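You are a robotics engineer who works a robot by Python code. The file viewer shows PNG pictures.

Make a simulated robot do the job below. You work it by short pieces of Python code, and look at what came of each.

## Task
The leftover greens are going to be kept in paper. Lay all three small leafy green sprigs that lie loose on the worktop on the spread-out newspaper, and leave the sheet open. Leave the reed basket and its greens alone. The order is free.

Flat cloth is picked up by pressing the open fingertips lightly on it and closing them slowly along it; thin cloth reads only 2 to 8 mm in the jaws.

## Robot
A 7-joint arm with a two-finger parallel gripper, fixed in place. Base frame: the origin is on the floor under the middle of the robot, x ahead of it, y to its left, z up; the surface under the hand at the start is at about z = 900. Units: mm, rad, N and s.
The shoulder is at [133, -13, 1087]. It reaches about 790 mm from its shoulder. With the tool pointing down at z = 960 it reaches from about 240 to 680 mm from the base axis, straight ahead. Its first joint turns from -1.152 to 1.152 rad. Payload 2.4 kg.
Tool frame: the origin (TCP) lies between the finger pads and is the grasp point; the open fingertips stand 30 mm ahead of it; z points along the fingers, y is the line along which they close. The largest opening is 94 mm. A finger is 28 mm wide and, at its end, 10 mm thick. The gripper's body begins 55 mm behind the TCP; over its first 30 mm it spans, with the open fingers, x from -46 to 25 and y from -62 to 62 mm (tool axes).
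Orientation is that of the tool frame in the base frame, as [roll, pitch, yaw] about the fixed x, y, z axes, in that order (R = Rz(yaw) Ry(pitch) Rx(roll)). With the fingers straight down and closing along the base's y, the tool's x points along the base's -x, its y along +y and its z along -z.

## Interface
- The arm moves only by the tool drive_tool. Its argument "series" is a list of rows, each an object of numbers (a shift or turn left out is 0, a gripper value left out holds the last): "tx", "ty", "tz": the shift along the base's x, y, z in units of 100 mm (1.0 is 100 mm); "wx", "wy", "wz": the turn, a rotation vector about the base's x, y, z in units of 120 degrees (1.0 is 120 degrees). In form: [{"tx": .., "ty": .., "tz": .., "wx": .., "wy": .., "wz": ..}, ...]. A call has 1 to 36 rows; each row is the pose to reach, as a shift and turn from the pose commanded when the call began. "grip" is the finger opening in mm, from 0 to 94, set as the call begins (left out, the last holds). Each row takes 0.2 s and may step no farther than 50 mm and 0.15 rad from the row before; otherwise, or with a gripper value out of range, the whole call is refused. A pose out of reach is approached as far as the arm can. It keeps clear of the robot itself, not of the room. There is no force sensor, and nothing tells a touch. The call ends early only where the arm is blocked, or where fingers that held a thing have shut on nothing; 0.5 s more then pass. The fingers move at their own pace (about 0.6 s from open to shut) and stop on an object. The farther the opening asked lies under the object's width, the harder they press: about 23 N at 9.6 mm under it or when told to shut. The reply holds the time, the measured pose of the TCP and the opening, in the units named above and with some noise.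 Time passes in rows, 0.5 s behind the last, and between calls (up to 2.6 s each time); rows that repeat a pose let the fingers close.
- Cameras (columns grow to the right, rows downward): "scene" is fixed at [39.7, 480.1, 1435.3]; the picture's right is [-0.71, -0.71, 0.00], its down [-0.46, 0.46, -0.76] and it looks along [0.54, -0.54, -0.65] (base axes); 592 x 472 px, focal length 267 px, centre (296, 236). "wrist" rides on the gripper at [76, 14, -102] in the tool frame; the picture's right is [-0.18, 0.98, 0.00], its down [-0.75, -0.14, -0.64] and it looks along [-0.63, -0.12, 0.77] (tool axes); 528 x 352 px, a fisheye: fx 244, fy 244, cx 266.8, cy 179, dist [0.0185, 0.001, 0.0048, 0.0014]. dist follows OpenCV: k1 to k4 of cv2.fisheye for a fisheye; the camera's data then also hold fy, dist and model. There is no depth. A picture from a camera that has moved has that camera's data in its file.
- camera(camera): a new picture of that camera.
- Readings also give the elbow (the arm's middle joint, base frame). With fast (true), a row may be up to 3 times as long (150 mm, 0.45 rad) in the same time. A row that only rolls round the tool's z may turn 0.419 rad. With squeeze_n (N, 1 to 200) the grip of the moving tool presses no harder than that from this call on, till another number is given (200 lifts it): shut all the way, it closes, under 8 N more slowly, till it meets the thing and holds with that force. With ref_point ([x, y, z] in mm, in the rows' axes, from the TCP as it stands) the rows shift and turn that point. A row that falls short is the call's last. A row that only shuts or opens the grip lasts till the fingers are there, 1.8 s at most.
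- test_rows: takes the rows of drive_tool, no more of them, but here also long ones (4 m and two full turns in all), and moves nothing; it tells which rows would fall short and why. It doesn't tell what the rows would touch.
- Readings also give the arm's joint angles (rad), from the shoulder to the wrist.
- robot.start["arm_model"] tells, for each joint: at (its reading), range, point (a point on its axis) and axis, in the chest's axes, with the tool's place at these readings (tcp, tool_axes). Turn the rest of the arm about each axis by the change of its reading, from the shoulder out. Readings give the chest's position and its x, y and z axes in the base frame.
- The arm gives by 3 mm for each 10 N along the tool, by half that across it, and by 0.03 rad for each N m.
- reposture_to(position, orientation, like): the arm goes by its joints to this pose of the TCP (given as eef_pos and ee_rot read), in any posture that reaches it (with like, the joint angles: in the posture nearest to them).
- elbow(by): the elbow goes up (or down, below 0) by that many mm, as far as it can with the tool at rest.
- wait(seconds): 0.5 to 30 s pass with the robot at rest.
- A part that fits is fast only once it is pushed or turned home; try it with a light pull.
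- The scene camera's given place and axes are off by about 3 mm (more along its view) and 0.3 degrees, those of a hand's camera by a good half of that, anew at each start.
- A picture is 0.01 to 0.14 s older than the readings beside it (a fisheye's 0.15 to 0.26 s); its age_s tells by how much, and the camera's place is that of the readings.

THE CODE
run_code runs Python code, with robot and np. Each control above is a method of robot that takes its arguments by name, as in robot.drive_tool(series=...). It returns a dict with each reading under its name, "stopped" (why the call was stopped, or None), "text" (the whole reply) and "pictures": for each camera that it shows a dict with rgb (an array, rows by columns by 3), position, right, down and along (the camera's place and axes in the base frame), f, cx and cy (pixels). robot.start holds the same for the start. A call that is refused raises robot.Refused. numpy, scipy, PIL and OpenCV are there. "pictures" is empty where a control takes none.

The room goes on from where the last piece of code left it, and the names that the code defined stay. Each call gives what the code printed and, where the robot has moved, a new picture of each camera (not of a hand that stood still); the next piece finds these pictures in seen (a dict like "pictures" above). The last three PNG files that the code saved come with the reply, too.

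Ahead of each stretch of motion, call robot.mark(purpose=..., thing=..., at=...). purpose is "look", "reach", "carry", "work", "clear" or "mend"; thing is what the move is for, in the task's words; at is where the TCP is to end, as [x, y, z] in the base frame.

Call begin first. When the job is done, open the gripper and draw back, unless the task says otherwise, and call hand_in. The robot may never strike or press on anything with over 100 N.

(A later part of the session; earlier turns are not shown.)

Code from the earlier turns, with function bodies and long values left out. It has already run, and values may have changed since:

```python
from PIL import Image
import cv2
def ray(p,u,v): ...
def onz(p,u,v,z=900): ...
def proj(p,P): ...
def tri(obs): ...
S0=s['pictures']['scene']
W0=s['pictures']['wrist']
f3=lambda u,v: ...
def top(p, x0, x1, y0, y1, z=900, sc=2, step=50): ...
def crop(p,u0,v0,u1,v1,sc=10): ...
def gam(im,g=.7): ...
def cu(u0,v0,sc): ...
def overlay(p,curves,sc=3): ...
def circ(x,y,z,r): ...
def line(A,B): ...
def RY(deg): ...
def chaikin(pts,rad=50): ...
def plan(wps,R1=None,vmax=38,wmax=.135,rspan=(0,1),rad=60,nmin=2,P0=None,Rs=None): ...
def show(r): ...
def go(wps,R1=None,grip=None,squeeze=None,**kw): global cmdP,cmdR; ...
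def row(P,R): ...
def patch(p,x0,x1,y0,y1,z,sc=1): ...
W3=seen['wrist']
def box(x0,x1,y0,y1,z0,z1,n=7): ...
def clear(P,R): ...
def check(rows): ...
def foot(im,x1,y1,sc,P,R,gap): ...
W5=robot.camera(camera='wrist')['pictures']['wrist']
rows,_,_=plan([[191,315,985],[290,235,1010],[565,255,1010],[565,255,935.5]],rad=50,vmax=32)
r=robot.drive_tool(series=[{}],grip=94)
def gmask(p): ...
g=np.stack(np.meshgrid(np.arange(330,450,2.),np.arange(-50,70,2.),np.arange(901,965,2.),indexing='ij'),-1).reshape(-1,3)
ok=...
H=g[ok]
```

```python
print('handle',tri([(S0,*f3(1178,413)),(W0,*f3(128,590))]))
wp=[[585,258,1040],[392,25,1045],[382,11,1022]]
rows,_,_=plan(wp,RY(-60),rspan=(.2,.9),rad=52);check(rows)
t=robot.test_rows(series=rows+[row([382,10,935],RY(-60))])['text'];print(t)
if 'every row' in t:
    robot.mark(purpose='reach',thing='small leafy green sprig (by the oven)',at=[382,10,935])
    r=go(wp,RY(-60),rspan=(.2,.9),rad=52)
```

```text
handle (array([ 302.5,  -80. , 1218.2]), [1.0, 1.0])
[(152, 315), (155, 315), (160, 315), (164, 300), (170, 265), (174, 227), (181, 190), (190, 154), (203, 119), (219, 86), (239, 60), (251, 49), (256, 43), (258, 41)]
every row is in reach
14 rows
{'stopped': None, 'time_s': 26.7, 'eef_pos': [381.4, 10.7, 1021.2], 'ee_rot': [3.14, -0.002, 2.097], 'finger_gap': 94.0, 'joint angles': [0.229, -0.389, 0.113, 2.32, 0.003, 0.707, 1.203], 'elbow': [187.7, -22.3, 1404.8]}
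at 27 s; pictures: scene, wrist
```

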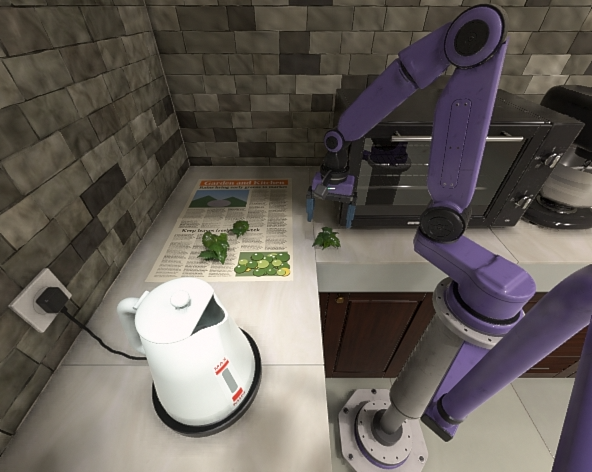

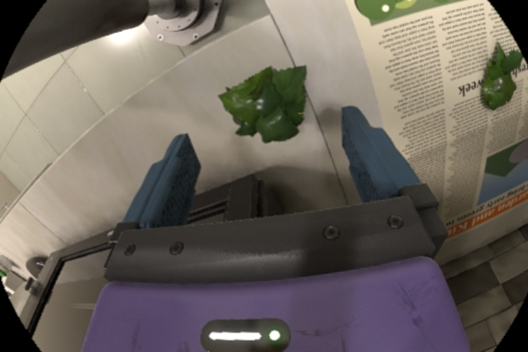

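```python
W7=robot.camera(camera='wrist')['pictures']['wrist'];S7=seen['scene']
gam(crop(W7,190,40,340,170,8)).save('a.png')
Image.fromarray(np.vstack([np.hstack([foot(top(p,300,470,-75,95,z=z,sc=3,step=20),470,95,3,np.array([382,10,935]),RY(-60),94) for z in (910,925,940)]) for p in (W7,W0)])).save('b.png')
Image.fromarray(top(S7,330,800,-100,450,z=915,sc=2)).save('c.png')
```

```text
at 27 s; pictures: a.png, b.png, c.png
```

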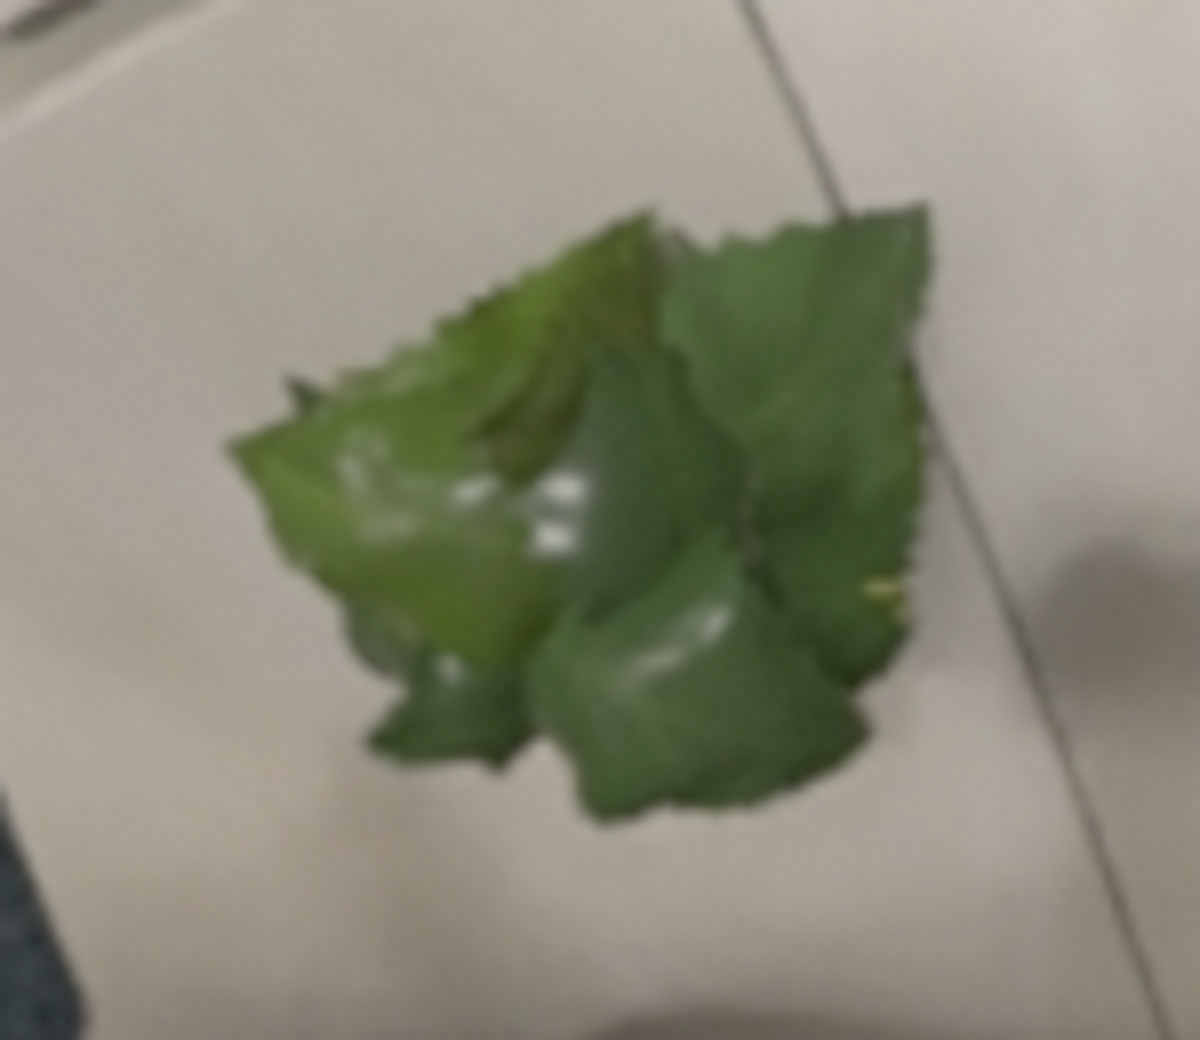

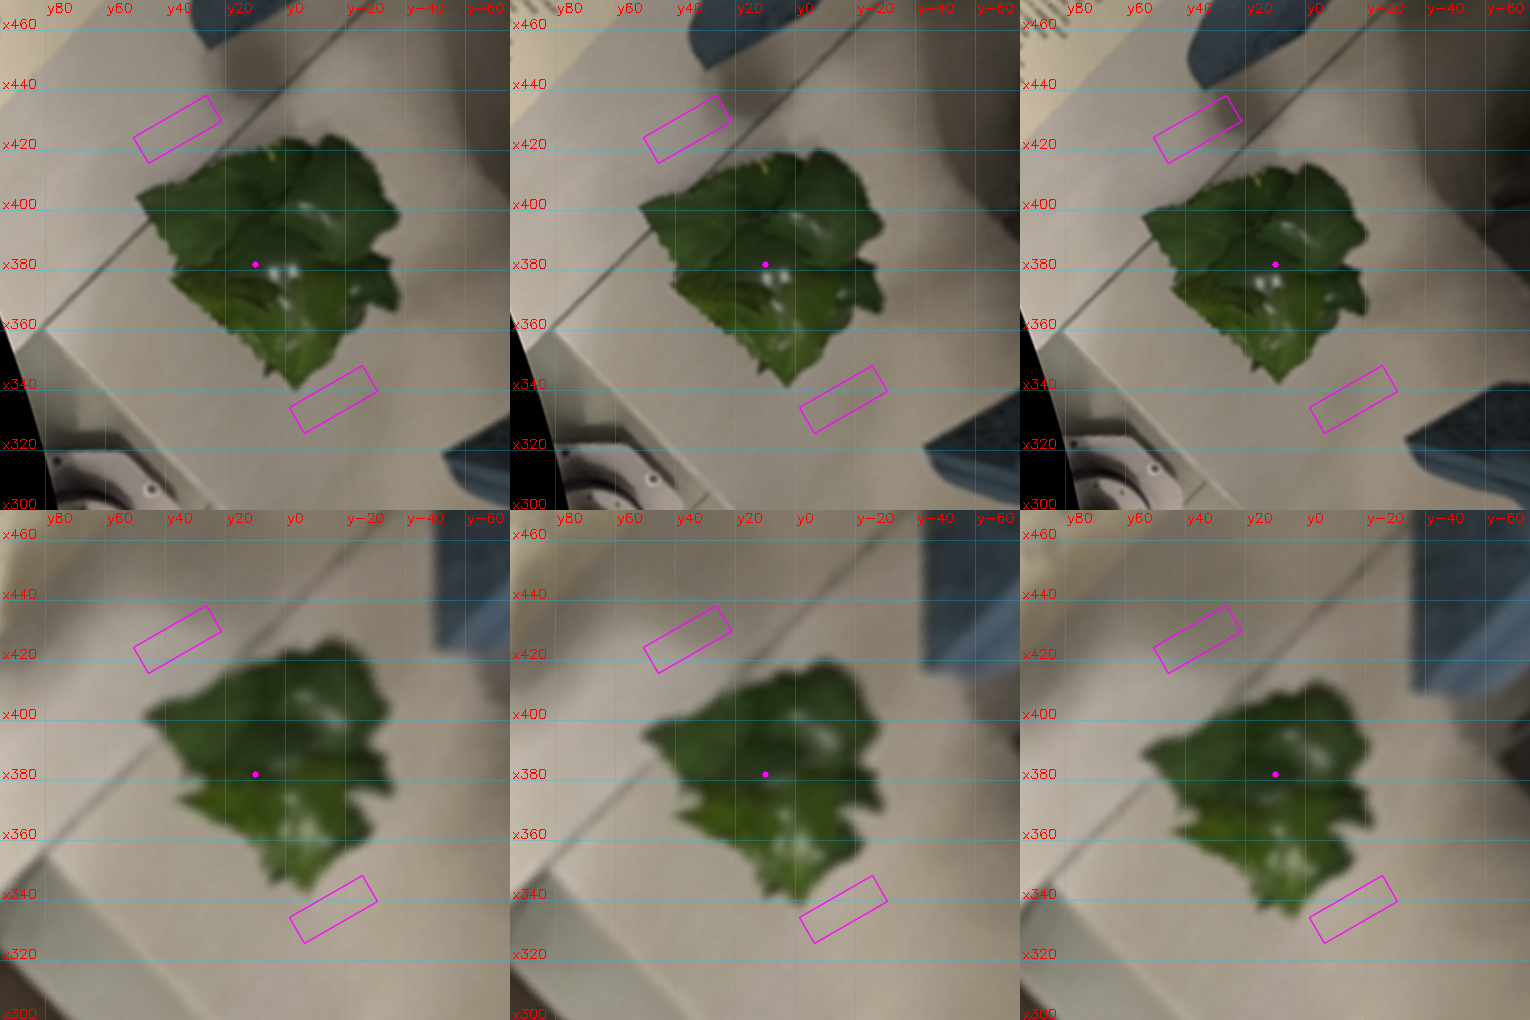

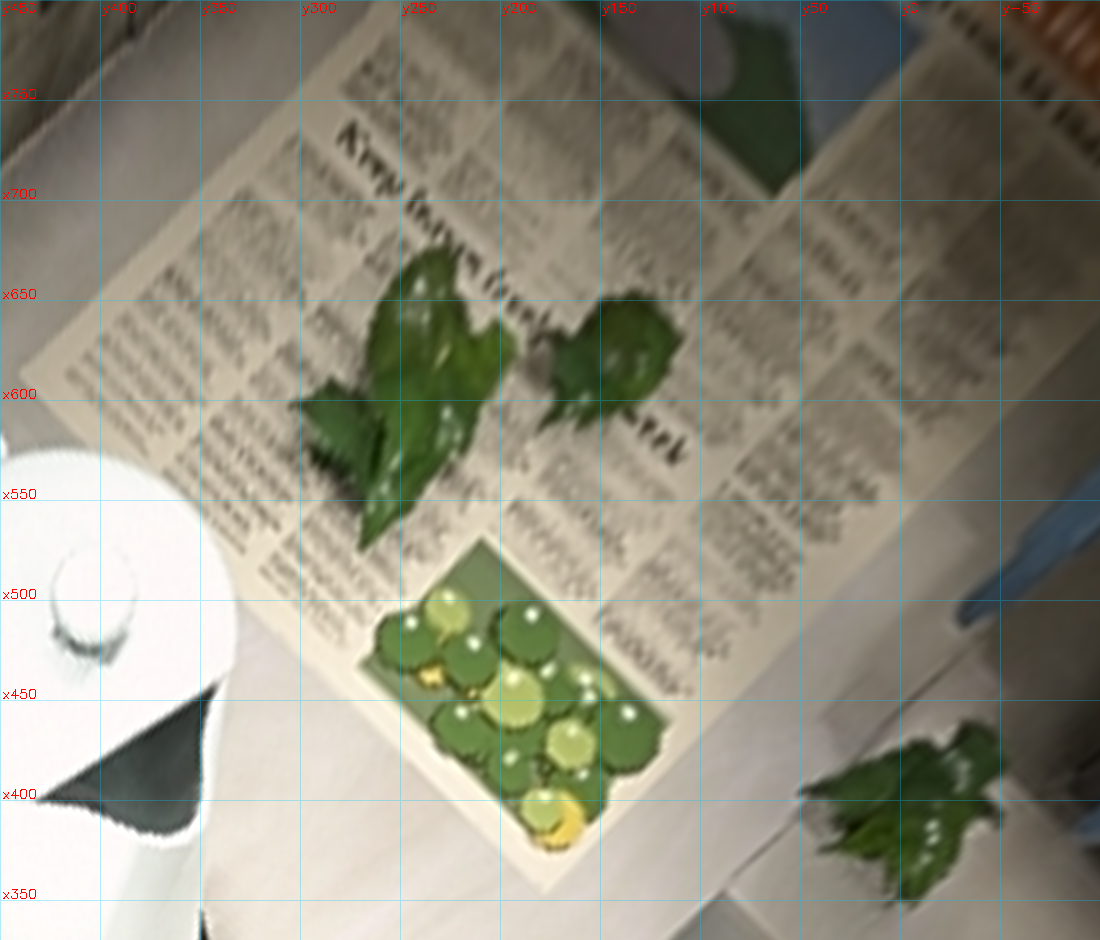

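```python
r=go([[381,9,934.7]],vmax=28)
if not r['stopped']:
    r=robot.drive_tool(series=[{}],grip=0,squeeze_n=9);show(r)
```

```text
4 rows
{'stopped': None, 'time_s': 27.9, 'eef_pos': [379.3, 9.8, 933.8], 'ee_rot': [3.14, -0.002, 2.097], 'finger_gap': 94.0, 'joint angles': [0.223, -0.379, 0.407, 2.403, 0.005, 0.33, 1.194], 'elbow': [267.0, -10.0, 1375.8]}
{'stopped': None, 'time_s': 29.5, 'eef_pos': [380.1, 9.6, 934.0], 'ee_rot': [3.14, -0.002, 2.097], 'finger_gap': 78.5, 'joint angles': [0.223, -0.379, 0.403, 2.405, 0.007, 0.332, 1.194], 'elbow': [267.0, -10.0, 1375.8]}
at 29 s; pictures: scene, wrist
```

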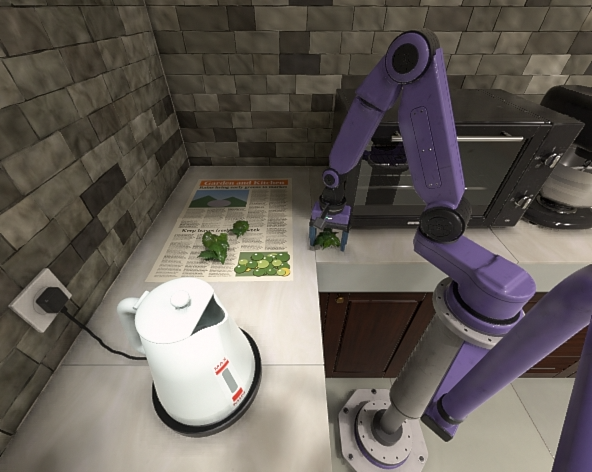

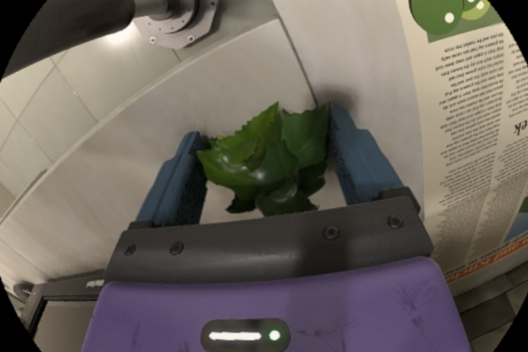

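```python
robot.mark(purpose='carry',thing='small leafy green sprig (by the oven) onto the newspaper',at=[635,57,935.5])
r=go([[383,12,992],[635,57,992],[635,57,935.5]],rad=50,vmax=32)
```

```text
14 rows
{'stopped': None, 'time_s': 32.6, 'eef_pos': [635.4, 57.1, 935.6], 'ee_rot': [3.14, -0.002, 2.097], 'finger_gap': 78.2, 'joint angles': [0.052, -0.176, 1.018, 1.1, 0.002, 1.023, 1.168], 'elbow': [394.6, 26.3, 1248.8]}
at 33 s; pictures: scene, wrist
```

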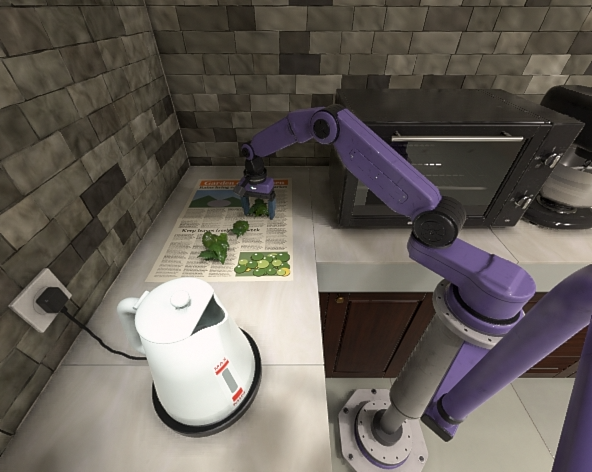

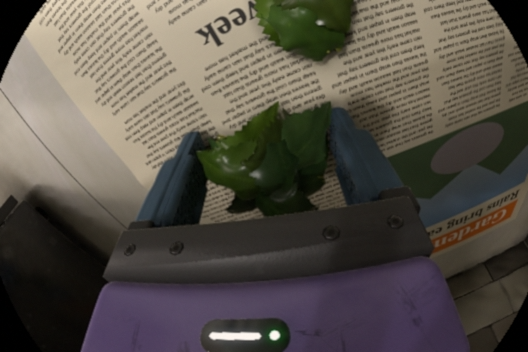

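```python
robot.mark(purpose='clear',thing='small leafy green sprigs on the newspaper',at=[590,75,1110])
r=robot.drive_tool(series=[{}],grip=94);show(r)
r=go([[635,57,1040],[590,75,1110]],rad=45,vmax=38)
SF=robot.camera(camera='scene')['pictures']['scene']
crop(SF,130,150,360,310,6).save('a.png')
```

```text
{'stopped': None, 'time_s': 33.4, 'eef_pos': [635.4, 57.1, 935.6], 'ee_rot': [3.14, -0.002, 2.097], 'finger_gap': 94.2, 'joint angles': [0.052, -0.176, 1.018, 1.1, 0.002, 1.023, 1.168], 'elbow': [394.6, 26.3, 1248.8]}
7 rows
{'stopped': None, 'time_s': 35.3, 'eef_pos': [589.4, 75.3, 1112.4], 'ee_rot': [3.14, -0.002, 2.097], 'finger_gap': 94.2, 'joint angles': [0.065, -0.248, 0.634, 1.143, 0.002, 1.365, 1.227], 'elbow': [324.4, 25.5, 1338.3]}
at 35 s; pictures: scene, wrist, a.png
```

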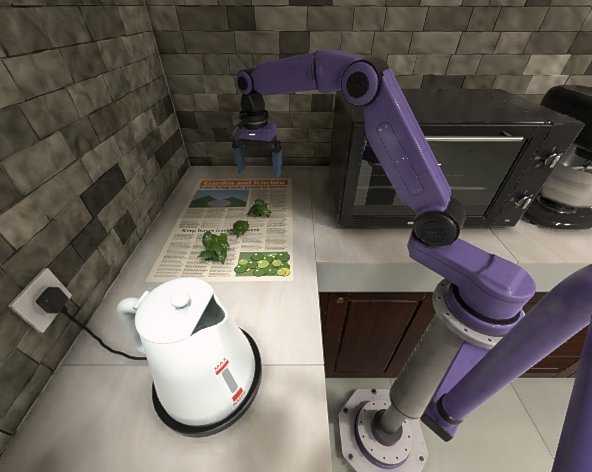

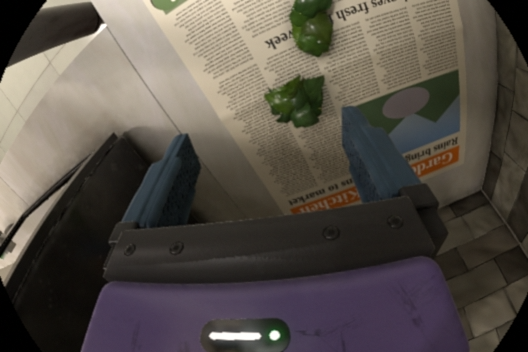

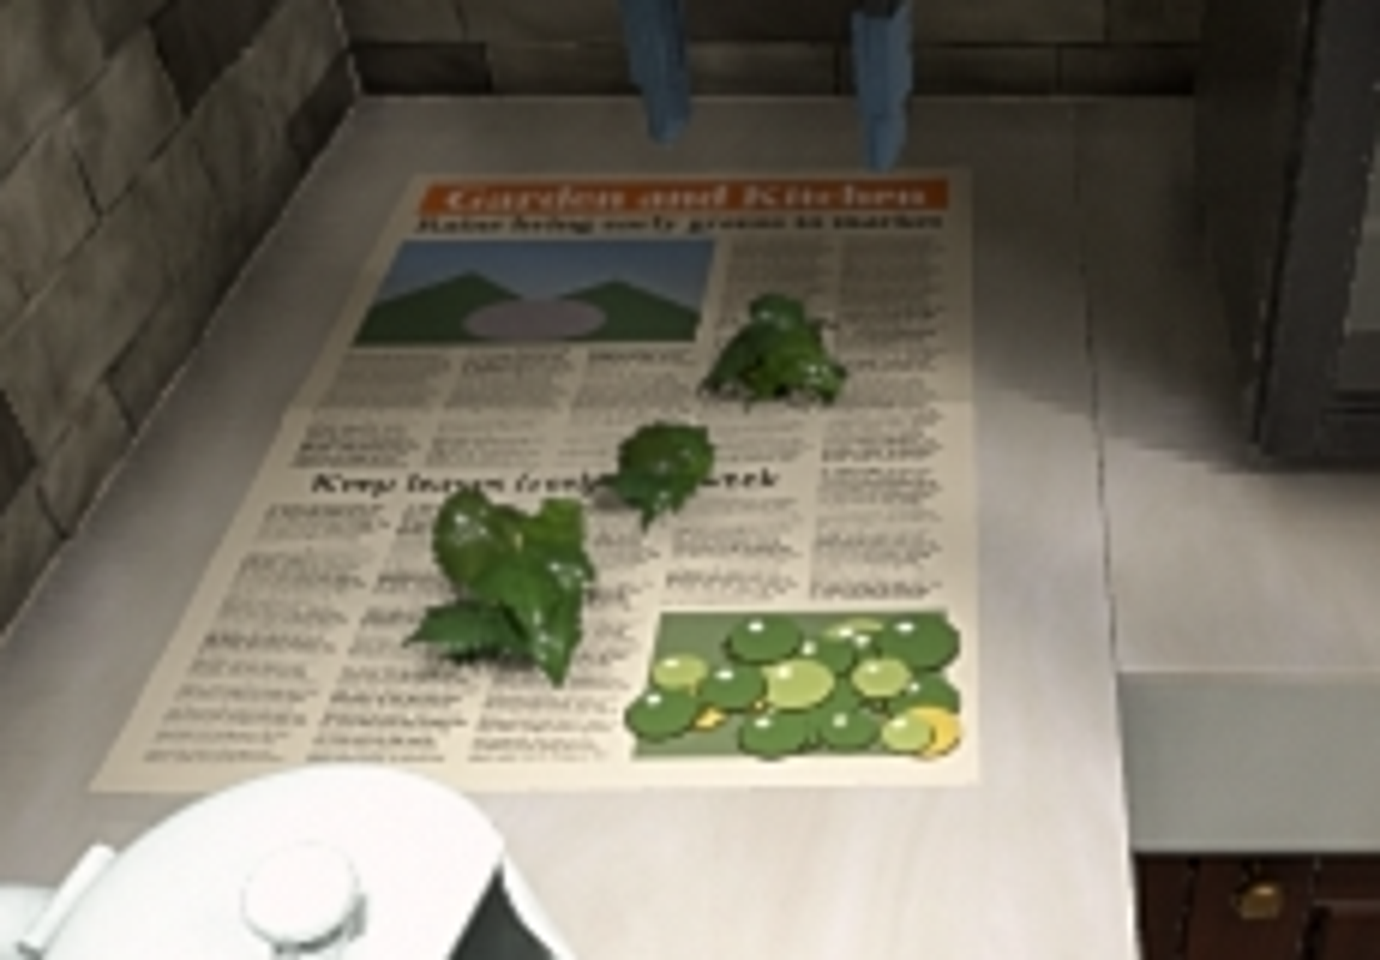

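Request:
hand_in()

```text
Handed in.
```

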